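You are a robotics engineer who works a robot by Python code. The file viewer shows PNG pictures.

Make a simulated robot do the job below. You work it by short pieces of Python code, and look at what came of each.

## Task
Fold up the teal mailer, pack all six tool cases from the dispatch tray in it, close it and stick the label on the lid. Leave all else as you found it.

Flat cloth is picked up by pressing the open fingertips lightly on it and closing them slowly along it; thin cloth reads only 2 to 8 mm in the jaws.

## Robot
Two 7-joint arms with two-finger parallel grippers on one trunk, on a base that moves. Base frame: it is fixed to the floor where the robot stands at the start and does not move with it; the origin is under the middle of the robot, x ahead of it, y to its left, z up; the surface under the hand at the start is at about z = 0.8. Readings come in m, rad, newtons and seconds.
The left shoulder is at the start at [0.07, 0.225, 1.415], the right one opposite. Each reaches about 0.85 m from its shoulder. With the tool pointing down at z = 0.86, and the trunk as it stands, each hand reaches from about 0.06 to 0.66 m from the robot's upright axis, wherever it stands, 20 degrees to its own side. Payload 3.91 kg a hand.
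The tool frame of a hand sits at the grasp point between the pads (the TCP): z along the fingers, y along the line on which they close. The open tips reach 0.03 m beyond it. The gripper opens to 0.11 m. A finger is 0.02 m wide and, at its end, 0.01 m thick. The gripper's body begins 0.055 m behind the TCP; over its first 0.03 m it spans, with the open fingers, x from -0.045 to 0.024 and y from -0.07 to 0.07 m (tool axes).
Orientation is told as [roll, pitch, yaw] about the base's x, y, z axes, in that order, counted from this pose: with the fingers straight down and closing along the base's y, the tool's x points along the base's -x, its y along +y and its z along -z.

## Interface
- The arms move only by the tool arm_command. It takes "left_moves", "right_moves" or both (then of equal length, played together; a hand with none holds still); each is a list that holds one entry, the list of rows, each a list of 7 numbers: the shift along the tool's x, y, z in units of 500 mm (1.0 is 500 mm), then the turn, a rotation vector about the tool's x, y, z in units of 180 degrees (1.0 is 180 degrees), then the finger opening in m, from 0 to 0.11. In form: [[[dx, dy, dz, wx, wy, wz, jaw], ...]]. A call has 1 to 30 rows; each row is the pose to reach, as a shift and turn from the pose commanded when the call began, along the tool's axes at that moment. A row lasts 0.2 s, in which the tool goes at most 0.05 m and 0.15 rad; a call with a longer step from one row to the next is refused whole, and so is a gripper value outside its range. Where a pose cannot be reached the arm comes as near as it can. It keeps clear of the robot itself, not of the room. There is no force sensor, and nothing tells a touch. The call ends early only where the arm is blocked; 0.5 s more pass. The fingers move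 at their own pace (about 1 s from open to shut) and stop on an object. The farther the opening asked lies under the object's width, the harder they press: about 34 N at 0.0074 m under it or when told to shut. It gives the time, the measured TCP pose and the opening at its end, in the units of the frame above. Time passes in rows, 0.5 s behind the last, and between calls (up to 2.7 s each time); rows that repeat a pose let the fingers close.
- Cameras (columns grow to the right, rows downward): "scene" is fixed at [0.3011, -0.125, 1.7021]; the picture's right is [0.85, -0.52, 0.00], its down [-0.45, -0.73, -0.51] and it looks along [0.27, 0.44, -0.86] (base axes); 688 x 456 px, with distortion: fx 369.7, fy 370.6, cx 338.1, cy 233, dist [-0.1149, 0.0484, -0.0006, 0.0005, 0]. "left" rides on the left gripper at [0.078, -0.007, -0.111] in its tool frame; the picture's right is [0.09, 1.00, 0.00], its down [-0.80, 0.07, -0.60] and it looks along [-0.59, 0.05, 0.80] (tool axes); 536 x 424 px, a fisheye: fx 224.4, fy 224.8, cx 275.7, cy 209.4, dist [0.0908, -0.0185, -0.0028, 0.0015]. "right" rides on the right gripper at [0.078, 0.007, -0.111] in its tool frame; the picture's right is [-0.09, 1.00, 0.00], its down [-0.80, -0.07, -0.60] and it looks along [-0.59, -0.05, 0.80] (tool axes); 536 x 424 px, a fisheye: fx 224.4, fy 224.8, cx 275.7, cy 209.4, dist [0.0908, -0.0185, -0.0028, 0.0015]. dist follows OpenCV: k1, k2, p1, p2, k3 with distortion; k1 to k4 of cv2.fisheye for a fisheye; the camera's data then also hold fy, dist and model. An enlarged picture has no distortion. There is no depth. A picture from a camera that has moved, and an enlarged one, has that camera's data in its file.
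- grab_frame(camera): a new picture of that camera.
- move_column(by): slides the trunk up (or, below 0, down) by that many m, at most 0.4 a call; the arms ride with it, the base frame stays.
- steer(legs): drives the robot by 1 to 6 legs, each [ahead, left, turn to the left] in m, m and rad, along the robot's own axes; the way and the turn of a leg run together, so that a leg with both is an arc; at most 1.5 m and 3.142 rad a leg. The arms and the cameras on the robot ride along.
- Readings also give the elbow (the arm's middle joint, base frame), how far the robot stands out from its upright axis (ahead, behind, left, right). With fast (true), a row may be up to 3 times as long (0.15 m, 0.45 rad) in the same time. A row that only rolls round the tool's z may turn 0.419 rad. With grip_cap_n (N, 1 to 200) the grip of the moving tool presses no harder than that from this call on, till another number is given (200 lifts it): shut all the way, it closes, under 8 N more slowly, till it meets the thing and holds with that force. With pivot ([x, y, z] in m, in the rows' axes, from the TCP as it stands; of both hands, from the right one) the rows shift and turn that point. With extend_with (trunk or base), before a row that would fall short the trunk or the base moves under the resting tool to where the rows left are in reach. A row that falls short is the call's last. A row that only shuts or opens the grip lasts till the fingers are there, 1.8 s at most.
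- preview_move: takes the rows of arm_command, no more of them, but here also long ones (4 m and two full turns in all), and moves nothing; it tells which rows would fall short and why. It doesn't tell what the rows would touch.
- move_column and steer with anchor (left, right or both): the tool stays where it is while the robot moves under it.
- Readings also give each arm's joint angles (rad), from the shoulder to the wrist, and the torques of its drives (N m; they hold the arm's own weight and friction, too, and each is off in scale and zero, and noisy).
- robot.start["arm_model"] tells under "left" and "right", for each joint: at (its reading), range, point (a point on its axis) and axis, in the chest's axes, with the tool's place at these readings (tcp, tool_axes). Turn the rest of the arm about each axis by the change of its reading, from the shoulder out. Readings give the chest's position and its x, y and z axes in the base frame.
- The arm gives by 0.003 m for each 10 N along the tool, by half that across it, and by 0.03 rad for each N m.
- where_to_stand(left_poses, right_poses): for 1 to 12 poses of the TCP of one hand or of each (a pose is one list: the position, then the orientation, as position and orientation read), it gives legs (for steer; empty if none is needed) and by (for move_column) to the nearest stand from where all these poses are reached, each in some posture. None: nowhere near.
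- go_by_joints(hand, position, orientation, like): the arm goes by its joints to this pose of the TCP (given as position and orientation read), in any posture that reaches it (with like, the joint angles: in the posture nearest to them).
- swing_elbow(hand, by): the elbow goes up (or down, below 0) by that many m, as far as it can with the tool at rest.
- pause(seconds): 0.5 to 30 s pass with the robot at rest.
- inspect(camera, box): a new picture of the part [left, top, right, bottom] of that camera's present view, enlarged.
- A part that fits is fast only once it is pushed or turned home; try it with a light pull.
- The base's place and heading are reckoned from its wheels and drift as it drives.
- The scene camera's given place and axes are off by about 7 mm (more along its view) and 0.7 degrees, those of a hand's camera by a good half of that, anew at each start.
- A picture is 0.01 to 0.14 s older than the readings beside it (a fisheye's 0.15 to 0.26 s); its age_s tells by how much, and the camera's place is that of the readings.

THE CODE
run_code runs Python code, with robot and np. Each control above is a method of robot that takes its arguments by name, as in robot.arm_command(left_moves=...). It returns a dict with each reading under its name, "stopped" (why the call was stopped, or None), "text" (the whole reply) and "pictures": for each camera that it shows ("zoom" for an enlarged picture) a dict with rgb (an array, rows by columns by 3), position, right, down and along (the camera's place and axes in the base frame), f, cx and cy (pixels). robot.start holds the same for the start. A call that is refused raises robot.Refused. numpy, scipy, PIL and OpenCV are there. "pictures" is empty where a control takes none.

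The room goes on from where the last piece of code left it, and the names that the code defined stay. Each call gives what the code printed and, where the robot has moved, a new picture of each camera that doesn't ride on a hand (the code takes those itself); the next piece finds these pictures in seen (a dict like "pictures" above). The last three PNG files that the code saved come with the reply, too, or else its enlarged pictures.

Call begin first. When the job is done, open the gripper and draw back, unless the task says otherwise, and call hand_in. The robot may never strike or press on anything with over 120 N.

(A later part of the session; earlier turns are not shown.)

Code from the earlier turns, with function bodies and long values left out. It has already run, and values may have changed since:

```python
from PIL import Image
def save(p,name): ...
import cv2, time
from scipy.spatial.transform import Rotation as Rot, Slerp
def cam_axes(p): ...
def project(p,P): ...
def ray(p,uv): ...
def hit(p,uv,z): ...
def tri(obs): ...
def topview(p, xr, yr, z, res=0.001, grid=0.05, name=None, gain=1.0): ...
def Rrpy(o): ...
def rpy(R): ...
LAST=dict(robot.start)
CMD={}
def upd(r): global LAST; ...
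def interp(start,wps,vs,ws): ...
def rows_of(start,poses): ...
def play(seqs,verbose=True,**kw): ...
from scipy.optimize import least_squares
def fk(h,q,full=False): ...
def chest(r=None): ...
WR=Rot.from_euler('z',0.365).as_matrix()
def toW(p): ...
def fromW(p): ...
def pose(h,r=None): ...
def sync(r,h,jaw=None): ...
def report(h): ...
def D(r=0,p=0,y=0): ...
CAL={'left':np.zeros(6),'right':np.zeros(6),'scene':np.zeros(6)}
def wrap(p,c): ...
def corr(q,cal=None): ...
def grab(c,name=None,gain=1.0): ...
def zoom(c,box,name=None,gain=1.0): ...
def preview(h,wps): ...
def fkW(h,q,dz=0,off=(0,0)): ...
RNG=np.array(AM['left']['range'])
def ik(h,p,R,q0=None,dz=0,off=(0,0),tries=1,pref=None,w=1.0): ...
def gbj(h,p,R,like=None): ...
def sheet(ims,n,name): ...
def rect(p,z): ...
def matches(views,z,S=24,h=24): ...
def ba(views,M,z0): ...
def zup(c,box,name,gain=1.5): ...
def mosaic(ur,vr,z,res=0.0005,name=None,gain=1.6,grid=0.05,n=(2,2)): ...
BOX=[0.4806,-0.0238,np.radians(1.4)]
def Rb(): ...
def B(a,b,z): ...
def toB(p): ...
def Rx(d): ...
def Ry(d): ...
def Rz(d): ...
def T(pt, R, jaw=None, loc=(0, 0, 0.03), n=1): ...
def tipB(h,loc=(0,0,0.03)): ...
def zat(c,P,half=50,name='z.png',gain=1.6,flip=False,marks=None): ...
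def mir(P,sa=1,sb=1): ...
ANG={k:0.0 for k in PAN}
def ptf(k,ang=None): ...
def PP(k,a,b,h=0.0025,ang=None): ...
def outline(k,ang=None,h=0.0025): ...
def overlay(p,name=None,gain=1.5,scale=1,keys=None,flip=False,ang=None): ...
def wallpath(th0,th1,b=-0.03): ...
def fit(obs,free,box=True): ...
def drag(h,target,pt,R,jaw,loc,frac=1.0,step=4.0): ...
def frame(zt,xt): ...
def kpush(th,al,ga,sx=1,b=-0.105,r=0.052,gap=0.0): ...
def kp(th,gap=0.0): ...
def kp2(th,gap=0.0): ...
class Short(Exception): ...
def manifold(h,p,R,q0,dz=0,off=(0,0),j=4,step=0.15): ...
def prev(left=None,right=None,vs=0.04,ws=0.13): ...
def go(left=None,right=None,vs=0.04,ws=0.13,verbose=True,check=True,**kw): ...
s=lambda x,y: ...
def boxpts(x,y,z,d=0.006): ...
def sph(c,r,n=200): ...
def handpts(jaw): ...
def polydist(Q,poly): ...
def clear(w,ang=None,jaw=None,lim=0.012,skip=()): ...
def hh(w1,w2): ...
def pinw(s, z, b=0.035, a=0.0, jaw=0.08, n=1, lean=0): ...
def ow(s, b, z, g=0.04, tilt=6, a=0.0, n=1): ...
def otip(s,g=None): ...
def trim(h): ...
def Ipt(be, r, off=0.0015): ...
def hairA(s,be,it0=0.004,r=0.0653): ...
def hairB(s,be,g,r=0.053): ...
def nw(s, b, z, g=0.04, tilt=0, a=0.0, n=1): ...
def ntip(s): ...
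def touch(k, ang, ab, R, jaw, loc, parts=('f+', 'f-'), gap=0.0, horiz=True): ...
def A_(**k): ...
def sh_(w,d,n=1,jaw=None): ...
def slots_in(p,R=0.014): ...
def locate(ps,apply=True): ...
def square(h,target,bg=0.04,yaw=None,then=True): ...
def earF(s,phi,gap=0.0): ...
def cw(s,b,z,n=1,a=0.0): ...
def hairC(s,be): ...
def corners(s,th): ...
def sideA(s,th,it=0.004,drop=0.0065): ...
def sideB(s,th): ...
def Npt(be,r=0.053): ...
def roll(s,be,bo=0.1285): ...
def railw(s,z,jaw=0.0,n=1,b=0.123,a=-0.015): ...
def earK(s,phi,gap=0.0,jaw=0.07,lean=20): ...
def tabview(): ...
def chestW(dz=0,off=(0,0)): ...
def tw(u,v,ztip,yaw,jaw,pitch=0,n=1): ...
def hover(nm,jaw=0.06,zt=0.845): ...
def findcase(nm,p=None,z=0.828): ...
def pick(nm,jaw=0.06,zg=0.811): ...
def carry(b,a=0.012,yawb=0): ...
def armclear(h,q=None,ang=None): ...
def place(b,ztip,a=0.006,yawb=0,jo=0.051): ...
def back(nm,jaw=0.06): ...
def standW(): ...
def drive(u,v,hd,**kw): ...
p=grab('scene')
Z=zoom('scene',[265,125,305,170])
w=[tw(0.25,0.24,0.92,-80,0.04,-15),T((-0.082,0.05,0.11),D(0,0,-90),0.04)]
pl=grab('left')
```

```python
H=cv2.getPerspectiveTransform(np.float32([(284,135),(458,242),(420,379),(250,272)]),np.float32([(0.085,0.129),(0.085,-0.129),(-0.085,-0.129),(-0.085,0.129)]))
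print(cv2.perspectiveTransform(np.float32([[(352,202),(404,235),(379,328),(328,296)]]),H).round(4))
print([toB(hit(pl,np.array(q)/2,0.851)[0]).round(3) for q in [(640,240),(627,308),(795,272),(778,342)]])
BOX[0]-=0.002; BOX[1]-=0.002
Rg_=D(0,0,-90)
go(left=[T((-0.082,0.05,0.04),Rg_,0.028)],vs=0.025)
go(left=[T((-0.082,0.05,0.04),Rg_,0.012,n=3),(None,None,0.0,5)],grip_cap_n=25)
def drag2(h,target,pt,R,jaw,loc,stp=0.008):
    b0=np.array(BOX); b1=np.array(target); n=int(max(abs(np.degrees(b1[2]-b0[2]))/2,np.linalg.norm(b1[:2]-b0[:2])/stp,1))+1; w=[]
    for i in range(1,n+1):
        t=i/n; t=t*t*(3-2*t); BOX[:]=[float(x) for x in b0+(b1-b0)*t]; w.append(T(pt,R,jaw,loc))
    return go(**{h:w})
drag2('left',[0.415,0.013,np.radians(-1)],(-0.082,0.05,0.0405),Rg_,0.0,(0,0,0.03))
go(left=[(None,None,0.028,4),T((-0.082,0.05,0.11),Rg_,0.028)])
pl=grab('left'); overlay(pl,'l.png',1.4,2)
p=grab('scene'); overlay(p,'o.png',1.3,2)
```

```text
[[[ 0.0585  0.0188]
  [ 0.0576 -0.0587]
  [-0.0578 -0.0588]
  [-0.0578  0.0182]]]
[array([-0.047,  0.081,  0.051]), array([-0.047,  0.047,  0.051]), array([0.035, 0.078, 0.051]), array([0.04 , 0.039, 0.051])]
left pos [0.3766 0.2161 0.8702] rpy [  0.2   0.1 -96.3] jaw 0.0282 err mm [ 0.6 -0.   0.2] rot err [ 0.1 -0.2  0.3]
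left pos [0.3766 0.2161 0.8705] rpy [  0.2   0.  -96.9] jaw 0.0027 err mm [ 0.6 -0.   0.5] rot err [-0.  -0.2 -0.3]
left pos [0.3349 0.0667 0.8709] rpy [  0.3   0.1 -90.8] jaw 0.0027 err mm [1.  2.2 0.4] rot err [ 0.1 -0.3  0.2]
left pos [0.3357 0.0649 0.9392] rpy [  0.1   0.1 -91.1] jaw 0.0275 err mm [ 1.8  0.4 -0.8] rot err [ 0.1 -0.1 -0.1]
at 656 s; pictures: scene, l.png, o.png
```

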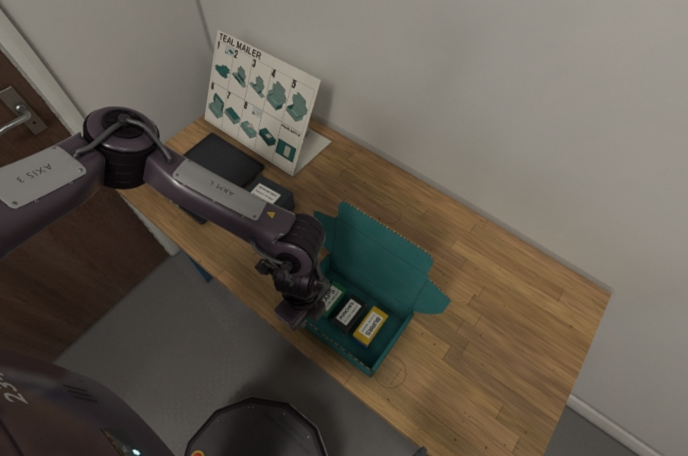

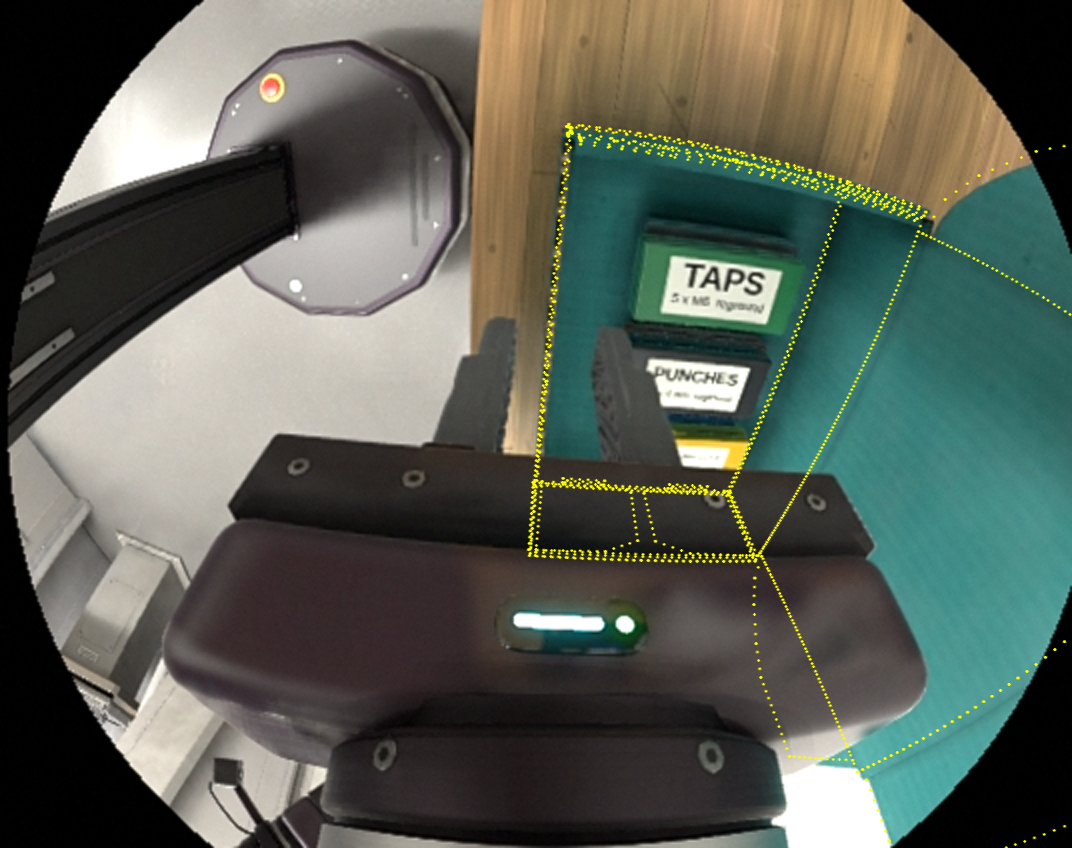

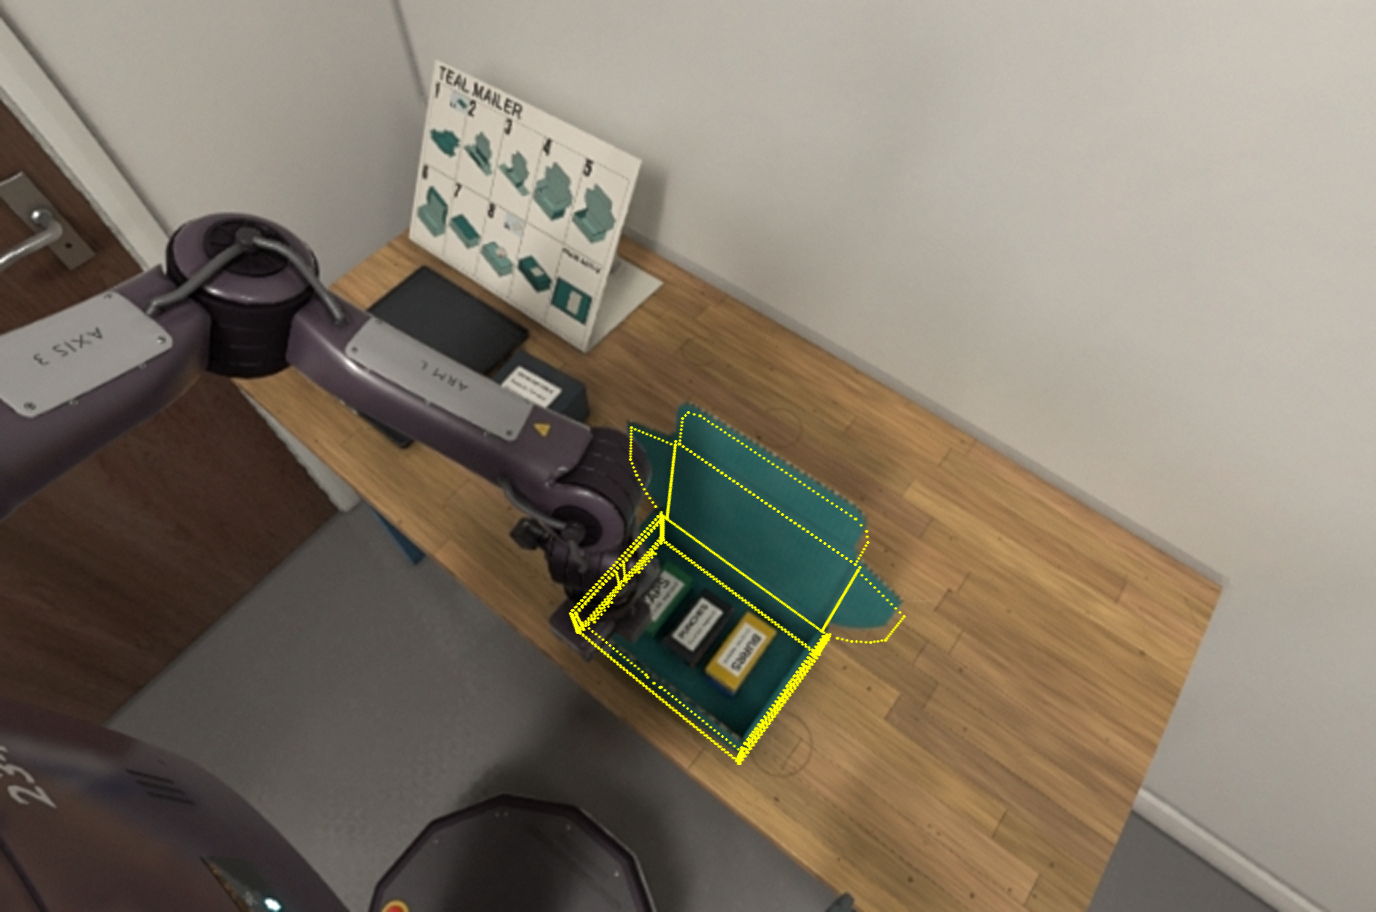

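```python
def pg(k,ang,ab,zt,cs,jaw=0.0,h=0.0015,back=0.0,n=1):
    # grip panel k: finger tips at flat point ab, fingers along flat direction zt, camera side cs
    Q,t=ptf(k,ang); zt=np.array([zt[0],zt[1],0.]); zt/=np.linalg.norm(zt); xt=cs*np.cross([0,0,1.],zt)
    return T(Q@(np.array([ab[0],ab[1],h])-back*zt)+t,Q@frame(zt,xt),jaw,n=n)
def chain(h,ws,tries=6,q0=None,dz=0):
    q=q0; out=[]; worst=0
    for i,w in enumerate(ws):
        q,e1,e2=ik(h,w[0],w[1],q0=q,dz=dz,tries=tries if (i==0 and q0 is None) else 1); out.append(q); worst=max(worst,e1*1000,e2*100)
    out=np.array(out); m=np.minimum(out-RNG[:,0],RNG[:,1]-out).min(0)
    return out,round(worst,1),m.round(2)
s=-1
for beta in (0,25,50,90):
    for cs in (1,-1):
        ws=[pg('tuck',A_(tuck=th),(0.3125+0.03,s*0.085),(-np.sin(np.radians(beta)),-s*np.cos(np.radians(beta))),cs) for th in (0,25,50,75,100)]
        Q,e,m=chain('right',ws); print(beta,cs,'camdir',(Rb().T@ws[0][1][:,0]).round(1),e,m,Q[0].round(2),Q[-1].round(2),[clear(w,A_(tuck=th),0.003,skip=(('f','tuck'),)) for w,th in zip(ws[::2],(0,50,100))])
```

```text
0 1 camdir [-0.1  0.  -1. ] 15.6 [1.92 0.45 0.75 0.05 0.43 0.15 0.05] [ 1.05  0.07  1.42  0.08  0.76 -1.79 -2.75] [ 0.82  0.05  1.82  0.11 -1.02 -1.86 -2.95] ['', '', 'rail/WR:0']
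0 -1 camdir [ 0.1 -0.   1. ] 0.0 [1.92 0.47 1.14 0.05 0.43 0.15 1.44] [ 1.05  0.07  1.42  0.08  0.76 -1.79  0.39] [ 0.98  0.07  1.38  0.08  0.9  -1.82 -1.56] ['motor/WR:12', 'motor/WR:1', 'rail/WR:0 motor/WR:4']
25 1 camdir [-0.1 -0.4 -0.9] 0.0 [1.63 1.   0.59 0.94 1.17 0.94 1.92] [ 1.33  0.6  -1.98  0.98 -0.15  1.07  1.08] [ 0.48  0.71 -1.03  1.2  -0.11  0.85 -0.95] ['', '', '']
25 -1 camdir [0.1 0.4 0.9] 1.4 [1.62 0.88 0.05 0.81 0.12 0.94 0.05] [ 1.34  0.59 -2.02  0.98 -0.09  1.07 -2.01] [ 1.05  0.48 -2.52  0.84  1.35  0.33 -2.95] ['', '', '']
50 1 camdir [-0.1 -0.8 -0.6] 0.0 [1.18 0.85 0.21 0.78 1.04 1.14 1.79] [ 1.69  0.45 -2.36  1.14 -0.26  0.87  1.22] [ 0.03  0.53 -0.57  1.47 -0.04  0.46 -1.18] ['', '', '']
50 -1 camdir [0.1 0.8 0.6] 46.6 [1.27 0.76 0.05 0.69 0.08 1.14 0.05] [ 1.7   0.44 -2.41  1.14 -0.19  0.87 -1.87] [ 0.9   0.36 -2.52  0.72  1.39 -0.12 -2.95] ['', '', '']
90 1 camdir [-0. -1. -0.] 0.9 [1.01 0.4  0.05 0.7  0.21 0.19 0.89] [ 1.65  0.   -2.19  0.76 -1.26  0.57  0.8 ] [ 1.25  0.   -2.5   1.35 -1.16 -1.82  2.11] ['', '', '']
90 -1 camdir [0. 1. 0.] 1.0 [0.98 0.4  0.05 0.7  0.21 0.19 0.67] [ 1.66  0.   -2.2   0.77 -1.25  0.57 -2.34] [ 1.25  0.   -2.51  1.35 -1.15 -1.82 -1.03] ['', '', '']
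at 656 s; pictures: none, as the robot has not moved
```

```python
s=-1
for gam in (30,45,60):
    for cs in (1,-1):
        TH=(0,25,50,75,97)
        ws=[pg('WR',A_(WR=th,tuck=62),(0.26,s*(0.1152+0.022)),(-np.cos(np.radians(gam)),-s*np.sin(np.radians(gam))),cs) for th in TH]
        Q,e,m=chain('right',ws); print(gam,cs,'camdir',(Rb().T@ws[0][1][:,0]).round(1),e,m,Q[0].round(2),Q[-1].round(2),[clear(w,A_(WR=th,tuck=62),0.003,skip=(('f','WR'),)) for w,th in zip(ws[::2],TH[::2])])
print(LAST['right_joint angles'],LAST['left_joint angles'])
```

```text
30 1 camdir [-0.1 -0.9 -0.5] 0.0 [1.45 0.71 0.44 0.87 0.47 0.71 1.08] [ 1.44  0.43 -2.08  0.91 -0.78  0.72  0.72] [ 0.47  0.31 -0.56  1.51 -1.   -1.29  1.65] ['', '', 'rail/tuck:0 motor/tuck:6 f+/lid:10 f+/tuck:0 f-/lid:12 f-/tuck:7']
30 -1 camdir [0.1 0.9 0.5] 0.0 [1.33 0.78 0.05 0.91 0.47 1.18 1.03] [ 1.6   0.37 -2.52  1.02 -0.24  0.83 -1.97] [ 1.41  0.46 -1.9   1.51 -1.   -0.51 -0.46] ['', '', 'rail/tuck:0 f+/lid:12 f+/tuck:7 f-/lid:10 f-/tuck:0']
45 1 camdir [-0.1 -0.7 -0.7] 0.0 [1.42 0.88 0.5  0.79 0.85 0.81 1.84] [ 1.35  0.5  -2.06  0.85 -0.54  0.93  0.77] [ 0.34  0.48 -0.87  1.7   0.06 -1.2   0.99] ['', '', 'rail/tuck:3 motor/tuck:3 f+/lid:12']
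45 -1 camdir [0.1 0.7 0.7] 47.1 [1.1  0.4  2.03 0.05 0.05 0.84 0.05] [ 0.99  0.2   0.48  0.08 -1.31 -1.16  2.44] [ 0.07  0.   -0.52  1.67  0.8  -1.03  2.95] ['', '', 'rail/tuck:3 f-/lid:12']
60 1 camdir [-0.1 -0.5 -0.9] 209.3 [1.58 0.4  0.05 0.23 0.37 0.36 0.05] [ 1.02  0.    1.03  0.27  0.92 -1.65 -2.86] [ 1.38  0.    2.52  1.12  0.81 -0.76 -2.95] ['', '', '']
60 -1 camdir [0.1 0.5 0.9] 195.2 [1.42 0.4  0.05 0.23 0.05 0.36 2.27] [ 1.02  0.    1.03  0.27  0.92 -1.65  0.28] [ 1.54  0.    2.52  1.74  1.42 -1.05 -0.69] ['', '', '']
[0.11, 1.482, -1.436, 2.225, 0.641, -0.761, 1.276] [1.253, 0.312, -1.888, 1.513, -1.136, -0.283, 1.185]
at 656 s; pictures: none, as the robot has not moved
```

```python
def tg(th,s=-1,beta=30,jaw=0.0,back=0.0,n=1,lid=None):
    a=A_(tuck=th) if lid is None else A_(tuck=th,lid=lid)
    return pg('tuck',a,(0.3125+0.024,s*0.083),(-np.sin(np.radians(beta)),-s*np.cos(np.radians(beta))),-s,jaw,back=back,n=n)
def wg(th,s,gam=55,jaw=0.0,back=0.0,n=1):
    k='WL' if s>0 else 'WR'
    return pg(k,A_(**{k:th}),(0.243,s*(0.1152+0.022)),(-np.cos(np.radians(gam)),-s*np.sin(np.radians(gam))),-s,jaw,back=back,n=n)
q0=np.array([1.35,0.5,-2.06,0.85,-0.54,0.93,0.77])
for h,s in(('right',-1),('left',1)):
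    TH=(0,25,50,75,97); k='WL' if s>0 else 'WR'
    ws=[wg(0,s,back=0.08)]+[wg(th,s) for th in TH]
    Q,e,m=chain(h,ws,q0=q0); print(h,(Rb().T@ws[0][1][:,0]).round(1),e,m,Q[0].round(2),Q[-1].round(2),[clear(w,A_(**{k:th,'tuck':62}),0.003,skip=(('f',k),)) for w,th in zip(ws[1::2],TH[::2])])
wr=[(np.array([0.36,-0.27,1.08]),Rz(45)@D(0,-50,30),0.03),tg(0,jaw=0.03,back=0.09)]
print(rpy(tg(0)[1]),rpy(CMD['right'][1]))
wr=[tg(0,jaw=0.03,back=0.09)]
print(prev(right=wr)); print([clear(w,None,0.08,lim=0.03) for w in interp(CMD['right'],wr,0.04,0.13)])
wl=[T((-0.08,0.16,0.15),D(0,0,-90),0.03),T((-0.02,0.22,0.2),Rx(-25)@D(0,0,-90),0.03),wg(0,1,jaw=0.03,back=0.10)]
print(prev(left=wl)); print([clear(w,None,0.03,lim=0.03) for w in interp(CMD['left'],wl,0.04,0.13)])
```

```text
right [-0.1 -0.6 -0.8] 0.0 [1.22 0.89 0.36 0.68 1.02 0.79 1.77] [ 1.34  0.61 -2.21  0.77 -0.1   1.22  1.02] [ 0.63  0.62 -1.41  1.67  0.32 -1.1   1.23] ['', '', '']
left [-0.1  0.6 -0.8] 0.0 [1.22 0.87 0.37 0.67 1.03 0.79 1.92] [ 1.34  0.6  -2.2   0.77 -0.1   1.22  1.03] [ 0.54  0.58 -1.32  1.65  0.41 -1.08  1.08] ['', '', '']
[ 0.2061 -1.0379  1.3752] [-0.003 -0.7   -0.194]
(True, 'every row is in reach', 14)
['', '', '', '', '', '', '', '', '', '', '', '', '', '']
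(True, 'every row is in reach', 12)
['', '', '', '', '', '', '', '', '', '', '', '']
at 656 s; pictures: scene
```

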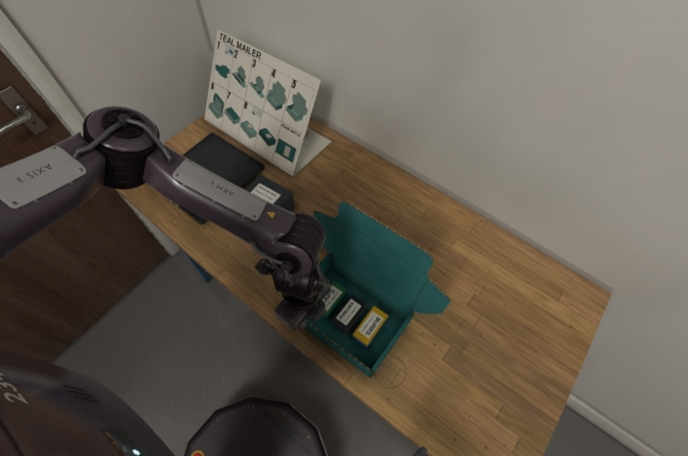

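```python
go(left=wl,right=wr)
print(LAST['right_joint angles'],LAST['left_joint angles'])
pl=grab('left'); overlay(pl,'l.png',1.4,2)
pr=grab('right'); overlay(pr,'r.png',1.4,2)
```

```text
left pos [0.5209 0.2533 1.0367] rpy [-10.4 -54.5 -82.7] jaw 0.0298 err mm [ 1.  -1.6  0.8] rot err [ 0.   0.  -0.2]
right pos [ 0.5214 -0.1746  1.1151] rpy [ 11.7 -59.5  79. ] jaw 0.0303 err mm [0.8 1.2 0.7] rot err [ 0.  -0.   0.1]
[1.323, 0.604, -1.583, 0.74, -1.185, 1.021, 0.264] [1.307, 0.552, -1.95, 0.613, -0.833, 1.222, 0.405]
at 661 s; pictures: scene, l.png, r.png
```

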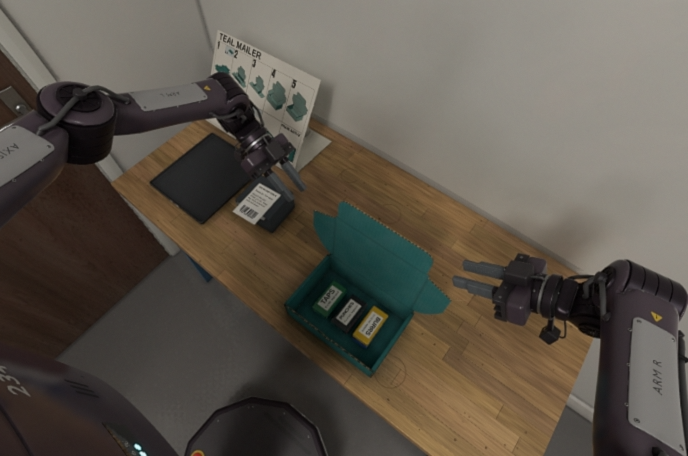

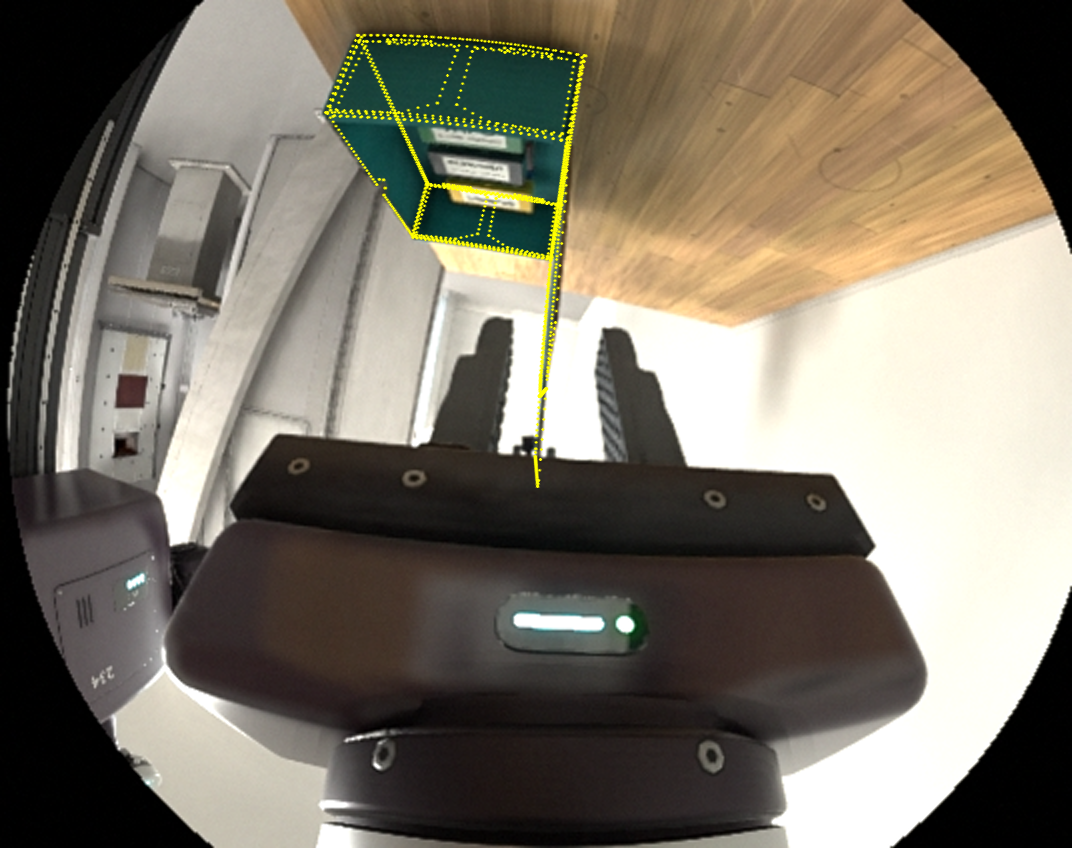

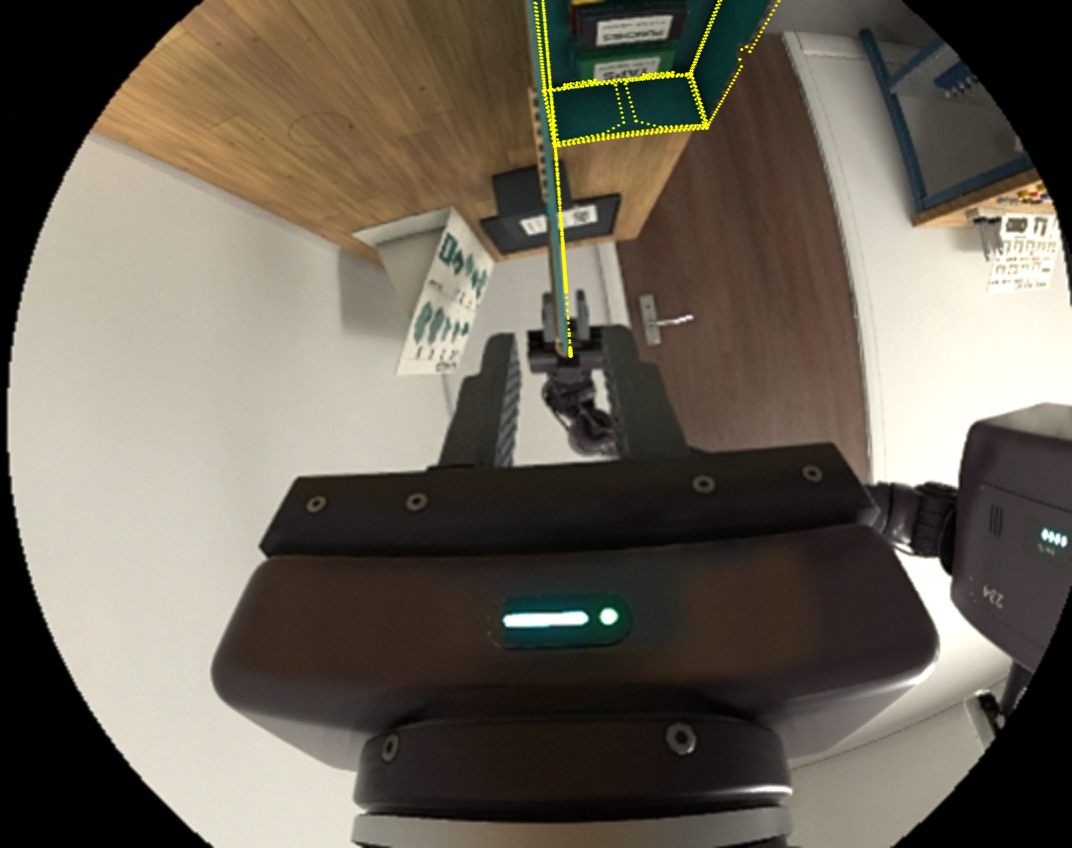

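```python
BOX[0]+=0.001; BOX[2]+=np.radians(0.8); trim('right')
fold=[tg(th) for th in range(5,101,5)]
print(prev(right=[tg(0,jaw=0.03)]+fold))
go(right=[tg(0,jaw=0.03)],vs=0.025)
pr=grab('right'); overlay(pr,'r.png',1.4,2,keys=['lid','tuck','WR'])
Z=zat('scene',B(*PP('tuck',0.33,-0.09)),60,None); overlay(Z,'z1.png',1.6,1,keys=['lid','tuck','WR','K'])
```

```text
(True, 'every row is in reach', 23)
right pos [ 0.5199 -0.0965  1.0679] rpy [ 11.9 -59.5  79.4] jaw 0.0303 err mm [ 0.  -0.2 -1.8] rot err [ 0.   0.  -0.2]
at 663 s; pictures: scene, r.png, z1.png
```

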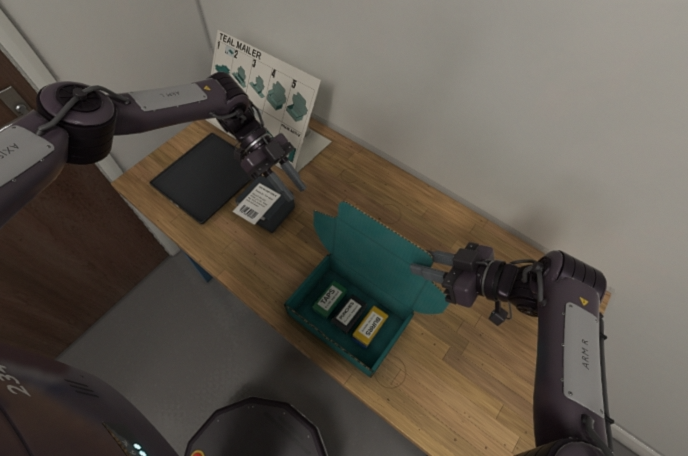

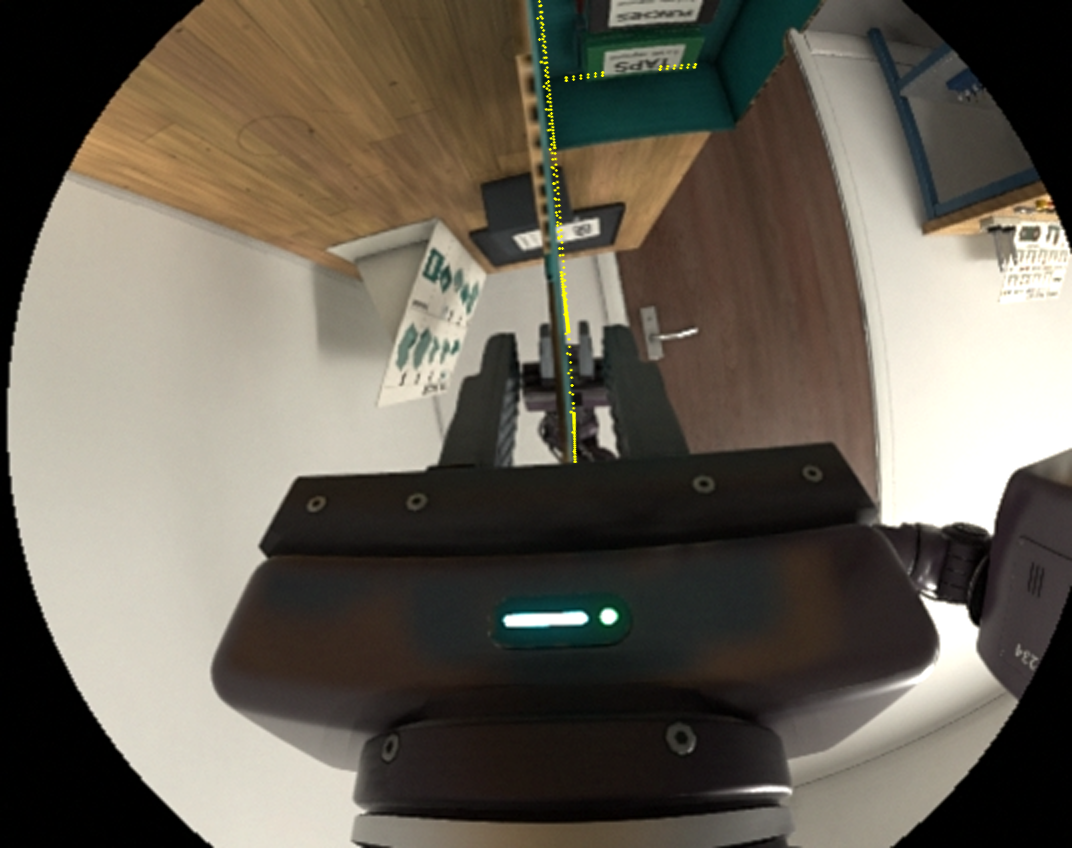

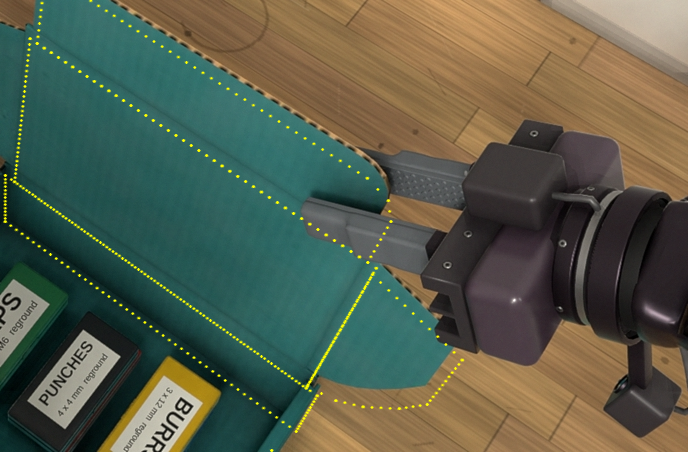

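```python
def fingerpts(h):
    p,R=pose(h); j=LAST[h+'_grip_width']/2
    L=[(x,sy*y,0.03) for sy in(1,-1) for x in(-.01,.01) for y in (j,j+.01)]
    return p+np.array(L)@R.T,L
Pr,L=fingerpts('right'); Pl,_=fingerpts('left')
Z1=zat('scene',pose('right')[0],28,'z1.png',1.7,marks=Pr)
Z2=zat('scene',pose('left')[0],28,'z2.png',1.7,marks=Pl)
print(L); print(project(Z1,Pr).round(0)); print(project(Z2,Pl).round(0))
```

```text
[(-0.01, 0.01515, 0.03), (-0.01, 0.02515, 0.03), (0.01, 0.01515, 0.03), (0.01, 0.02515, 0.03), (-0.01, -0.01515, 0.03), (-0.01, -0.02515, 0.03), (0.01, -0.01515, 0.03), (0.01, -0.02515, 0.03)]
[[194. 209.]
 [172. 237.]
 [212. 268.]
 [191. 297.]
 [258. 125.]
 [279.  99.]
 [275. 185.]
 [295. 158.]]
[[470. 276.]
 [494. 256.]
 [440. 294.]
 [463. 274.]
 [398. 337.]
 [373. 358.]
 [369. 354.]
 [344. 374.]]
at 663 s; pictures: z1.png, z2.png
```

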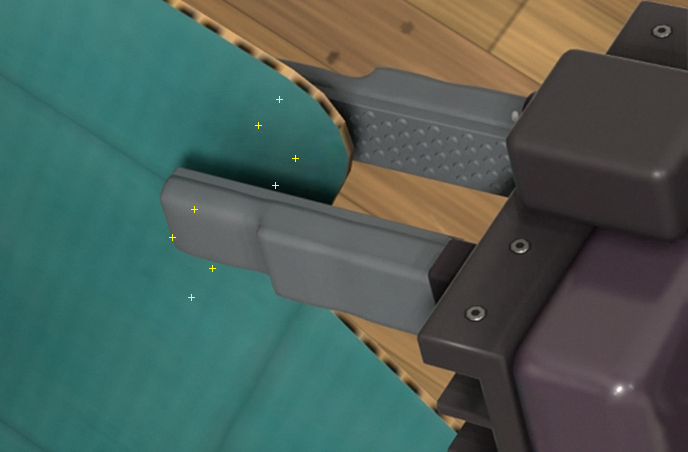

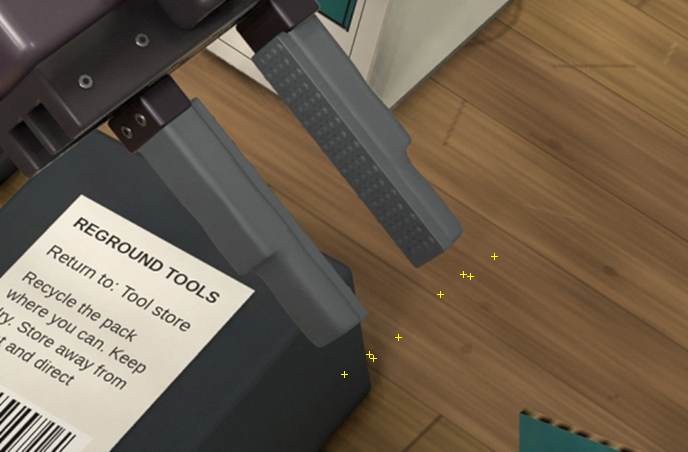

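```python
def rescene(obs):
    c0=CAL['scene'].copy()
    def f(x):
        cal=dict(CAL); cal['scene']=c0+np.array([x[0],x[1],x[2],0,0,x[3]]); e=[]
        for Z,P,uv in obs:
            q=corr(Z,cal); d=ray(q,uv)[0]; v=P-q['position']; e.append((v-d*(v@d))*1000)
        return np.r_[np.ravel(e),x[2]*500,x[3]*50]
    o=least_squares(f,np.zeros(4),x_scale=[.001,.001,.001,.001]); x=o.x; CAL['scene']=c0+np.array([x[0],x[1],x[2],0,0,x[3]]); print(x.round(4),np.linalg.norm(o.fun[:-2].reshape(-1,3),axis=1).round(1))
rescene([(Z1,Pr[0],(177,166)),(Z1,Pr[1],(158,192)),(Z1,Pr[3],(172,250)),(Z2,Pl[0],(445,250)),(Z2,Pl[1],(465,232)),(Z2,Pl[2],(416,269)),(Z2,Pl[4],(371,312)),(Z2,Pl[7],(320,351))])
Z=zat('scene',B(0.04,0,0.13),85,None); overlay(Z,'z1.png',1.7,2,keys=['lid','tuck','WR','WL','K','F','SR','SL'])
```

```text
[-0.0079 -0.0035 -0.0019 -0.0185] [0.8 0.9 0.4 0.4 0.8 0.6 0.8 0.1]
at 663 s; pictures: z1.png
```

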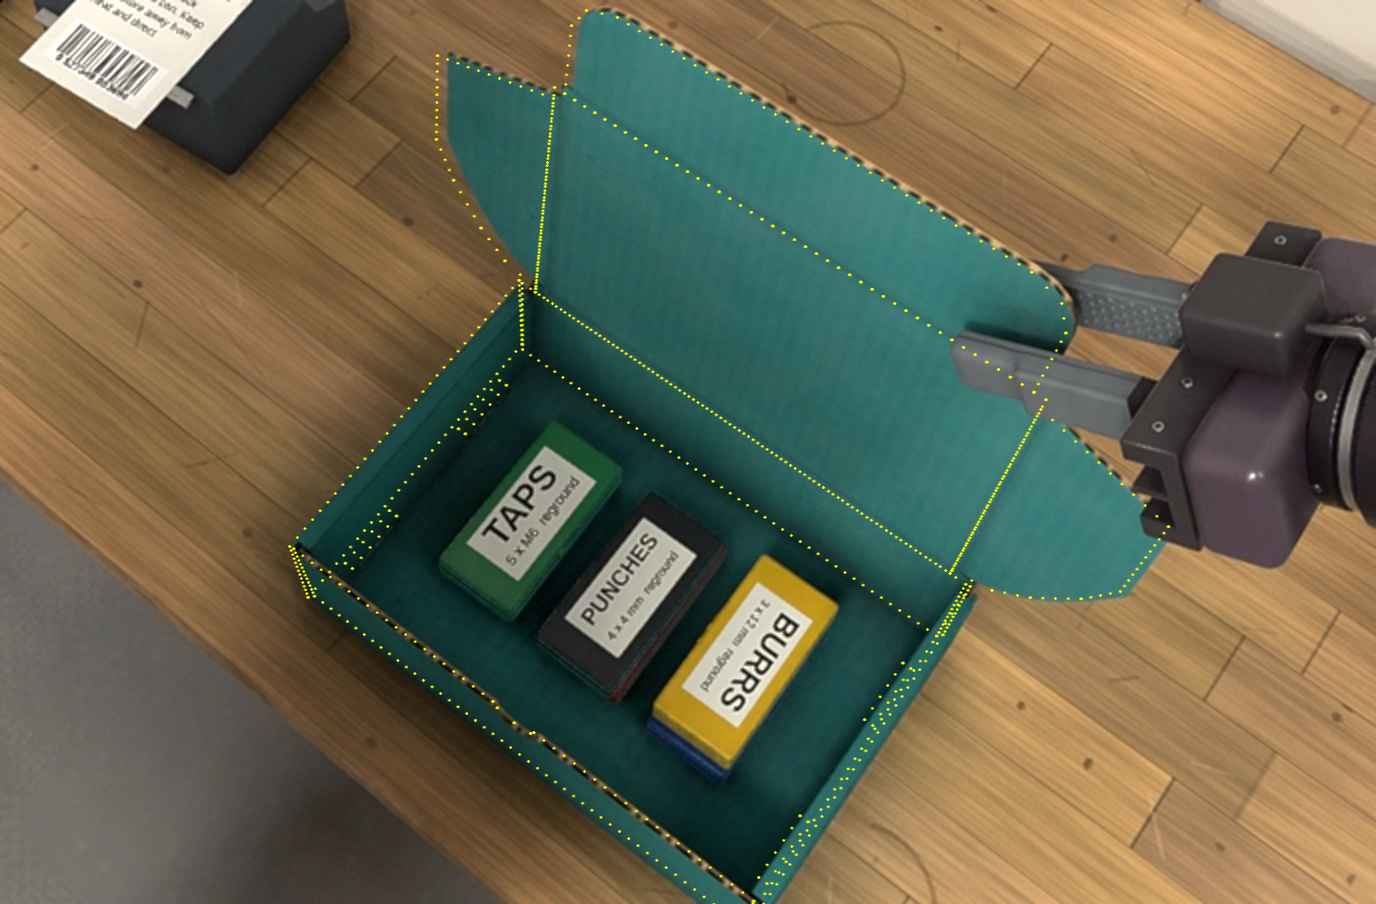

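```python
BOX[0]+=0.0015; BOX[1]-=0.002
go(right=[tg(0,jaw=0.012,n=3),(None,None,0.0,5)],grip_cap_n=30)
go(right=[tg(th) for th in range(5,51,5)])
ANG['tuck']=50
Z=zat('scene',B(0.04,0,0.15),85,None); overlay(Z,'z1.png',1.7,2,keys=['lid','tuck','WR','WL','K','F','SR','SL'])
pr=grab('right'); overlay(pr,'r.png',1.4,2,keys=['lid','tuck','WR'])
```

```text
right pos [ 0.5227 -0.0999  1.0683] rpy [ 12.1 -59.3  79.2] jaw 0.0021 err mm [ 1.3 -1.5 -1.4] rot err [-0.1  0.2 -0.1]
right pos [ 0.4876 -0.0989  1.0592] rpy [-62.2 -38.8 139.7] jaw 0.0023 err mm [-2.6 -0.6  0.5] rot err [-0.1  0.4 -0.1]
at 668 s; pictures: scene, z1.png, r.png
```

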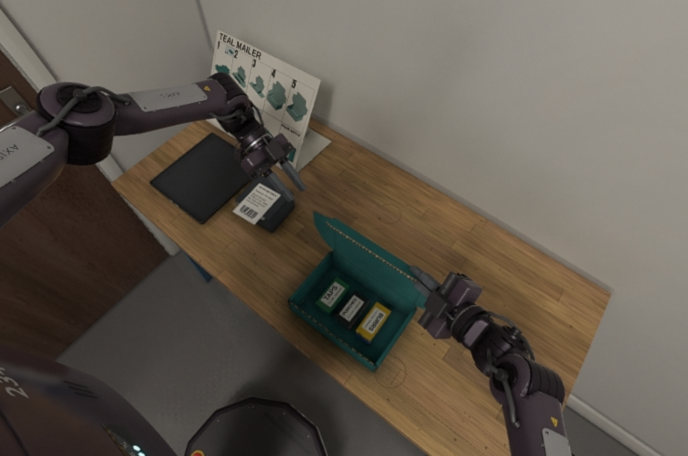

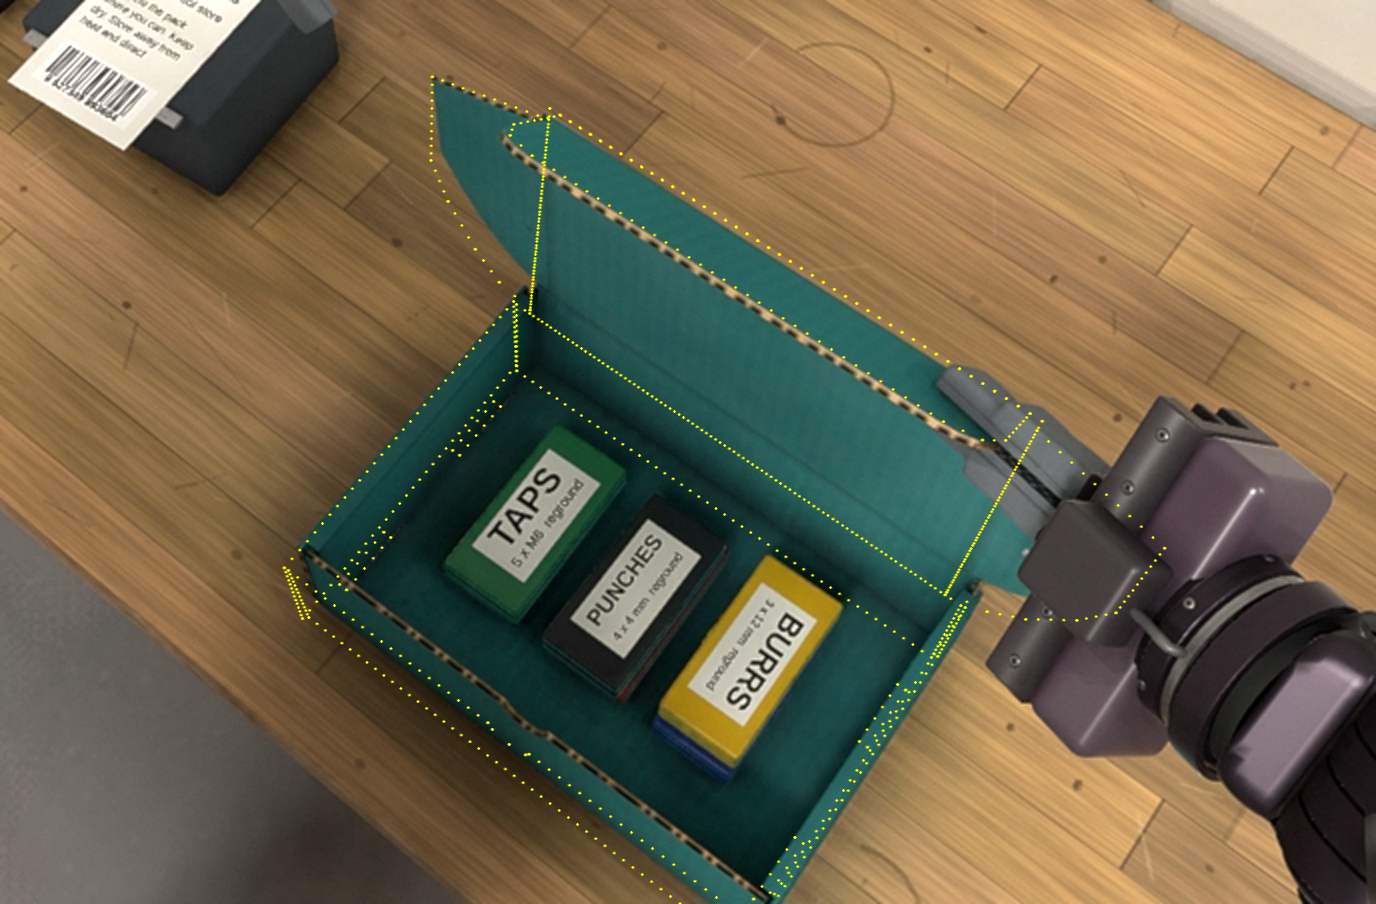

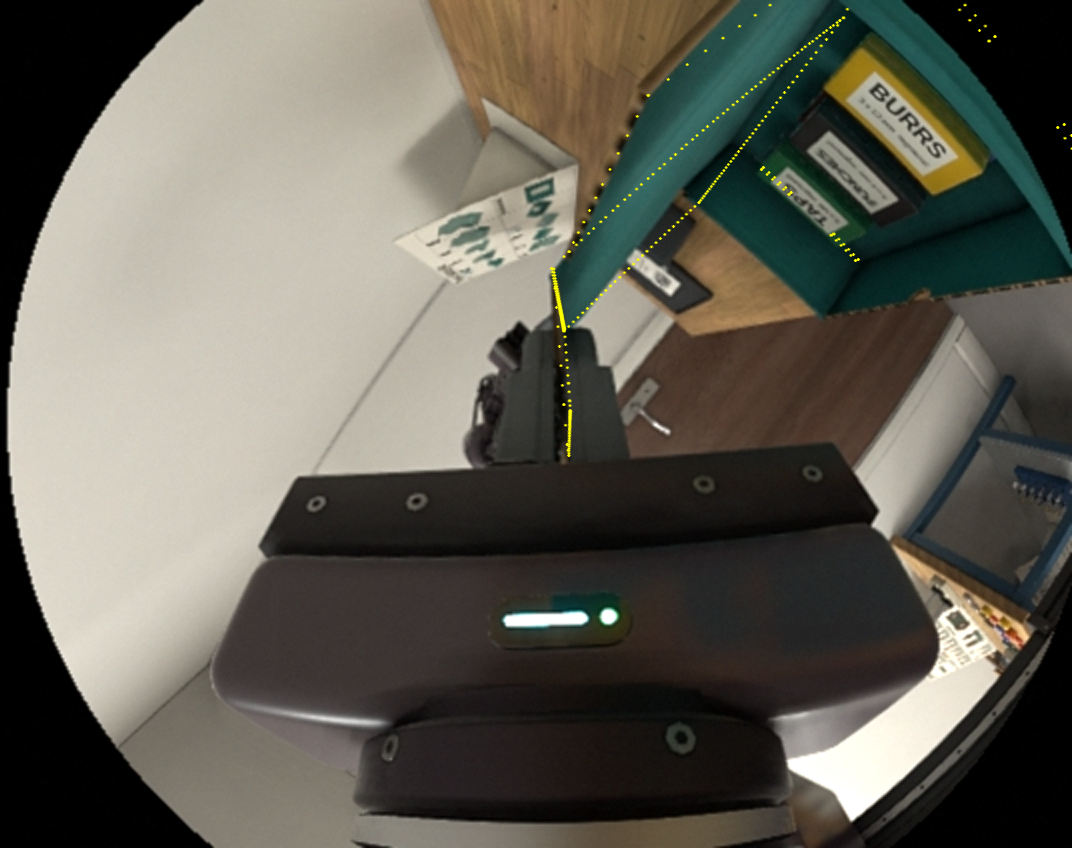

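```python
pl=grab('left'); overlay(pl,'l.png',1.4,2)
Z=zoom('left',[140,0,330,150]); overlay(Z,'z1.png',1.6,1.5,keys=['lid','K','F','SL','base'])
```

```text
at 668 s; pictures: l.png, z1.png
```

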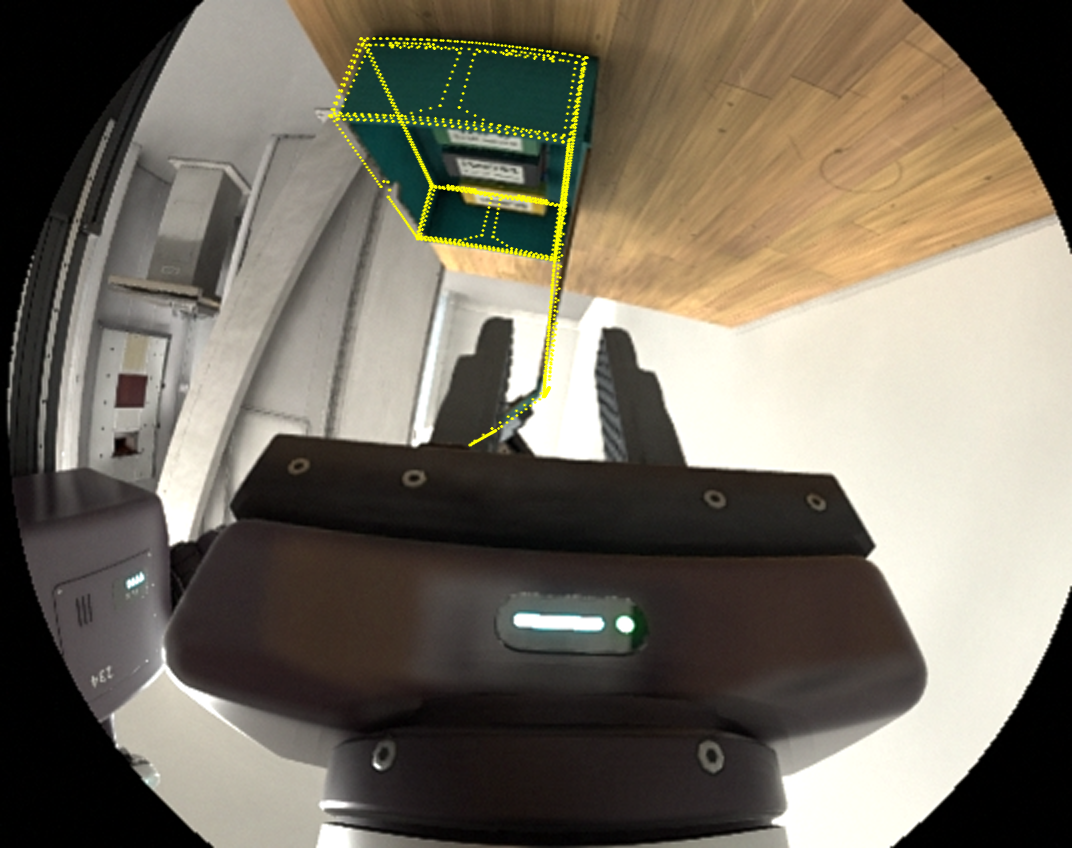

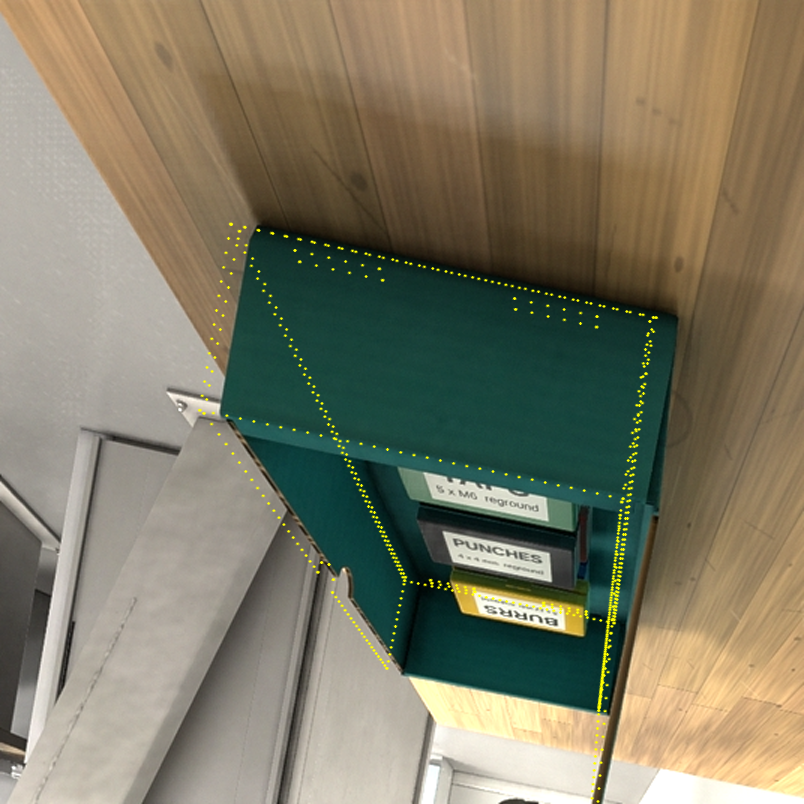

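```python
go(right=[tg(th) for th in range(55,81,5)])
pl=grab('left'); ANG['tuck']=80; a=overlay(pl,None,1.4,2)[0:520,280:760]
go(right=[tg(th) for th in range(85,106,5)])
pl=grab('left'); ANG['tuck']=105; b=overlay(pl,None,1.4,2)[0:520,280:760]
Image.fromarray(np.hstack([a,b])).save('l.png')
Z=zat('scene',B(0.04,0,0.15),85,None); overlay(Z,'z1.png',1.7,2,keys=['lid','tuck','WR','WL','K','F','SR','SL'])
```

```text
right pos [ 0.4791 -0.0994  1.0422] rpy [-81.7 -14.  148.7] jaw 0.0022 err mm [-0.9 -1.2  0.9] rot err [-0.   0.2 -0. ]
right pos [ 0.4772 -0.0989  1.025 ] rpy [-94.9   8.2 149.4] jaw 0.0022 err mm [-1.8 -0.7  0.5] rot err [ 0.1 -0.5 -0. ]
at 671 s; pictures: scene, l.png, z1.png
```

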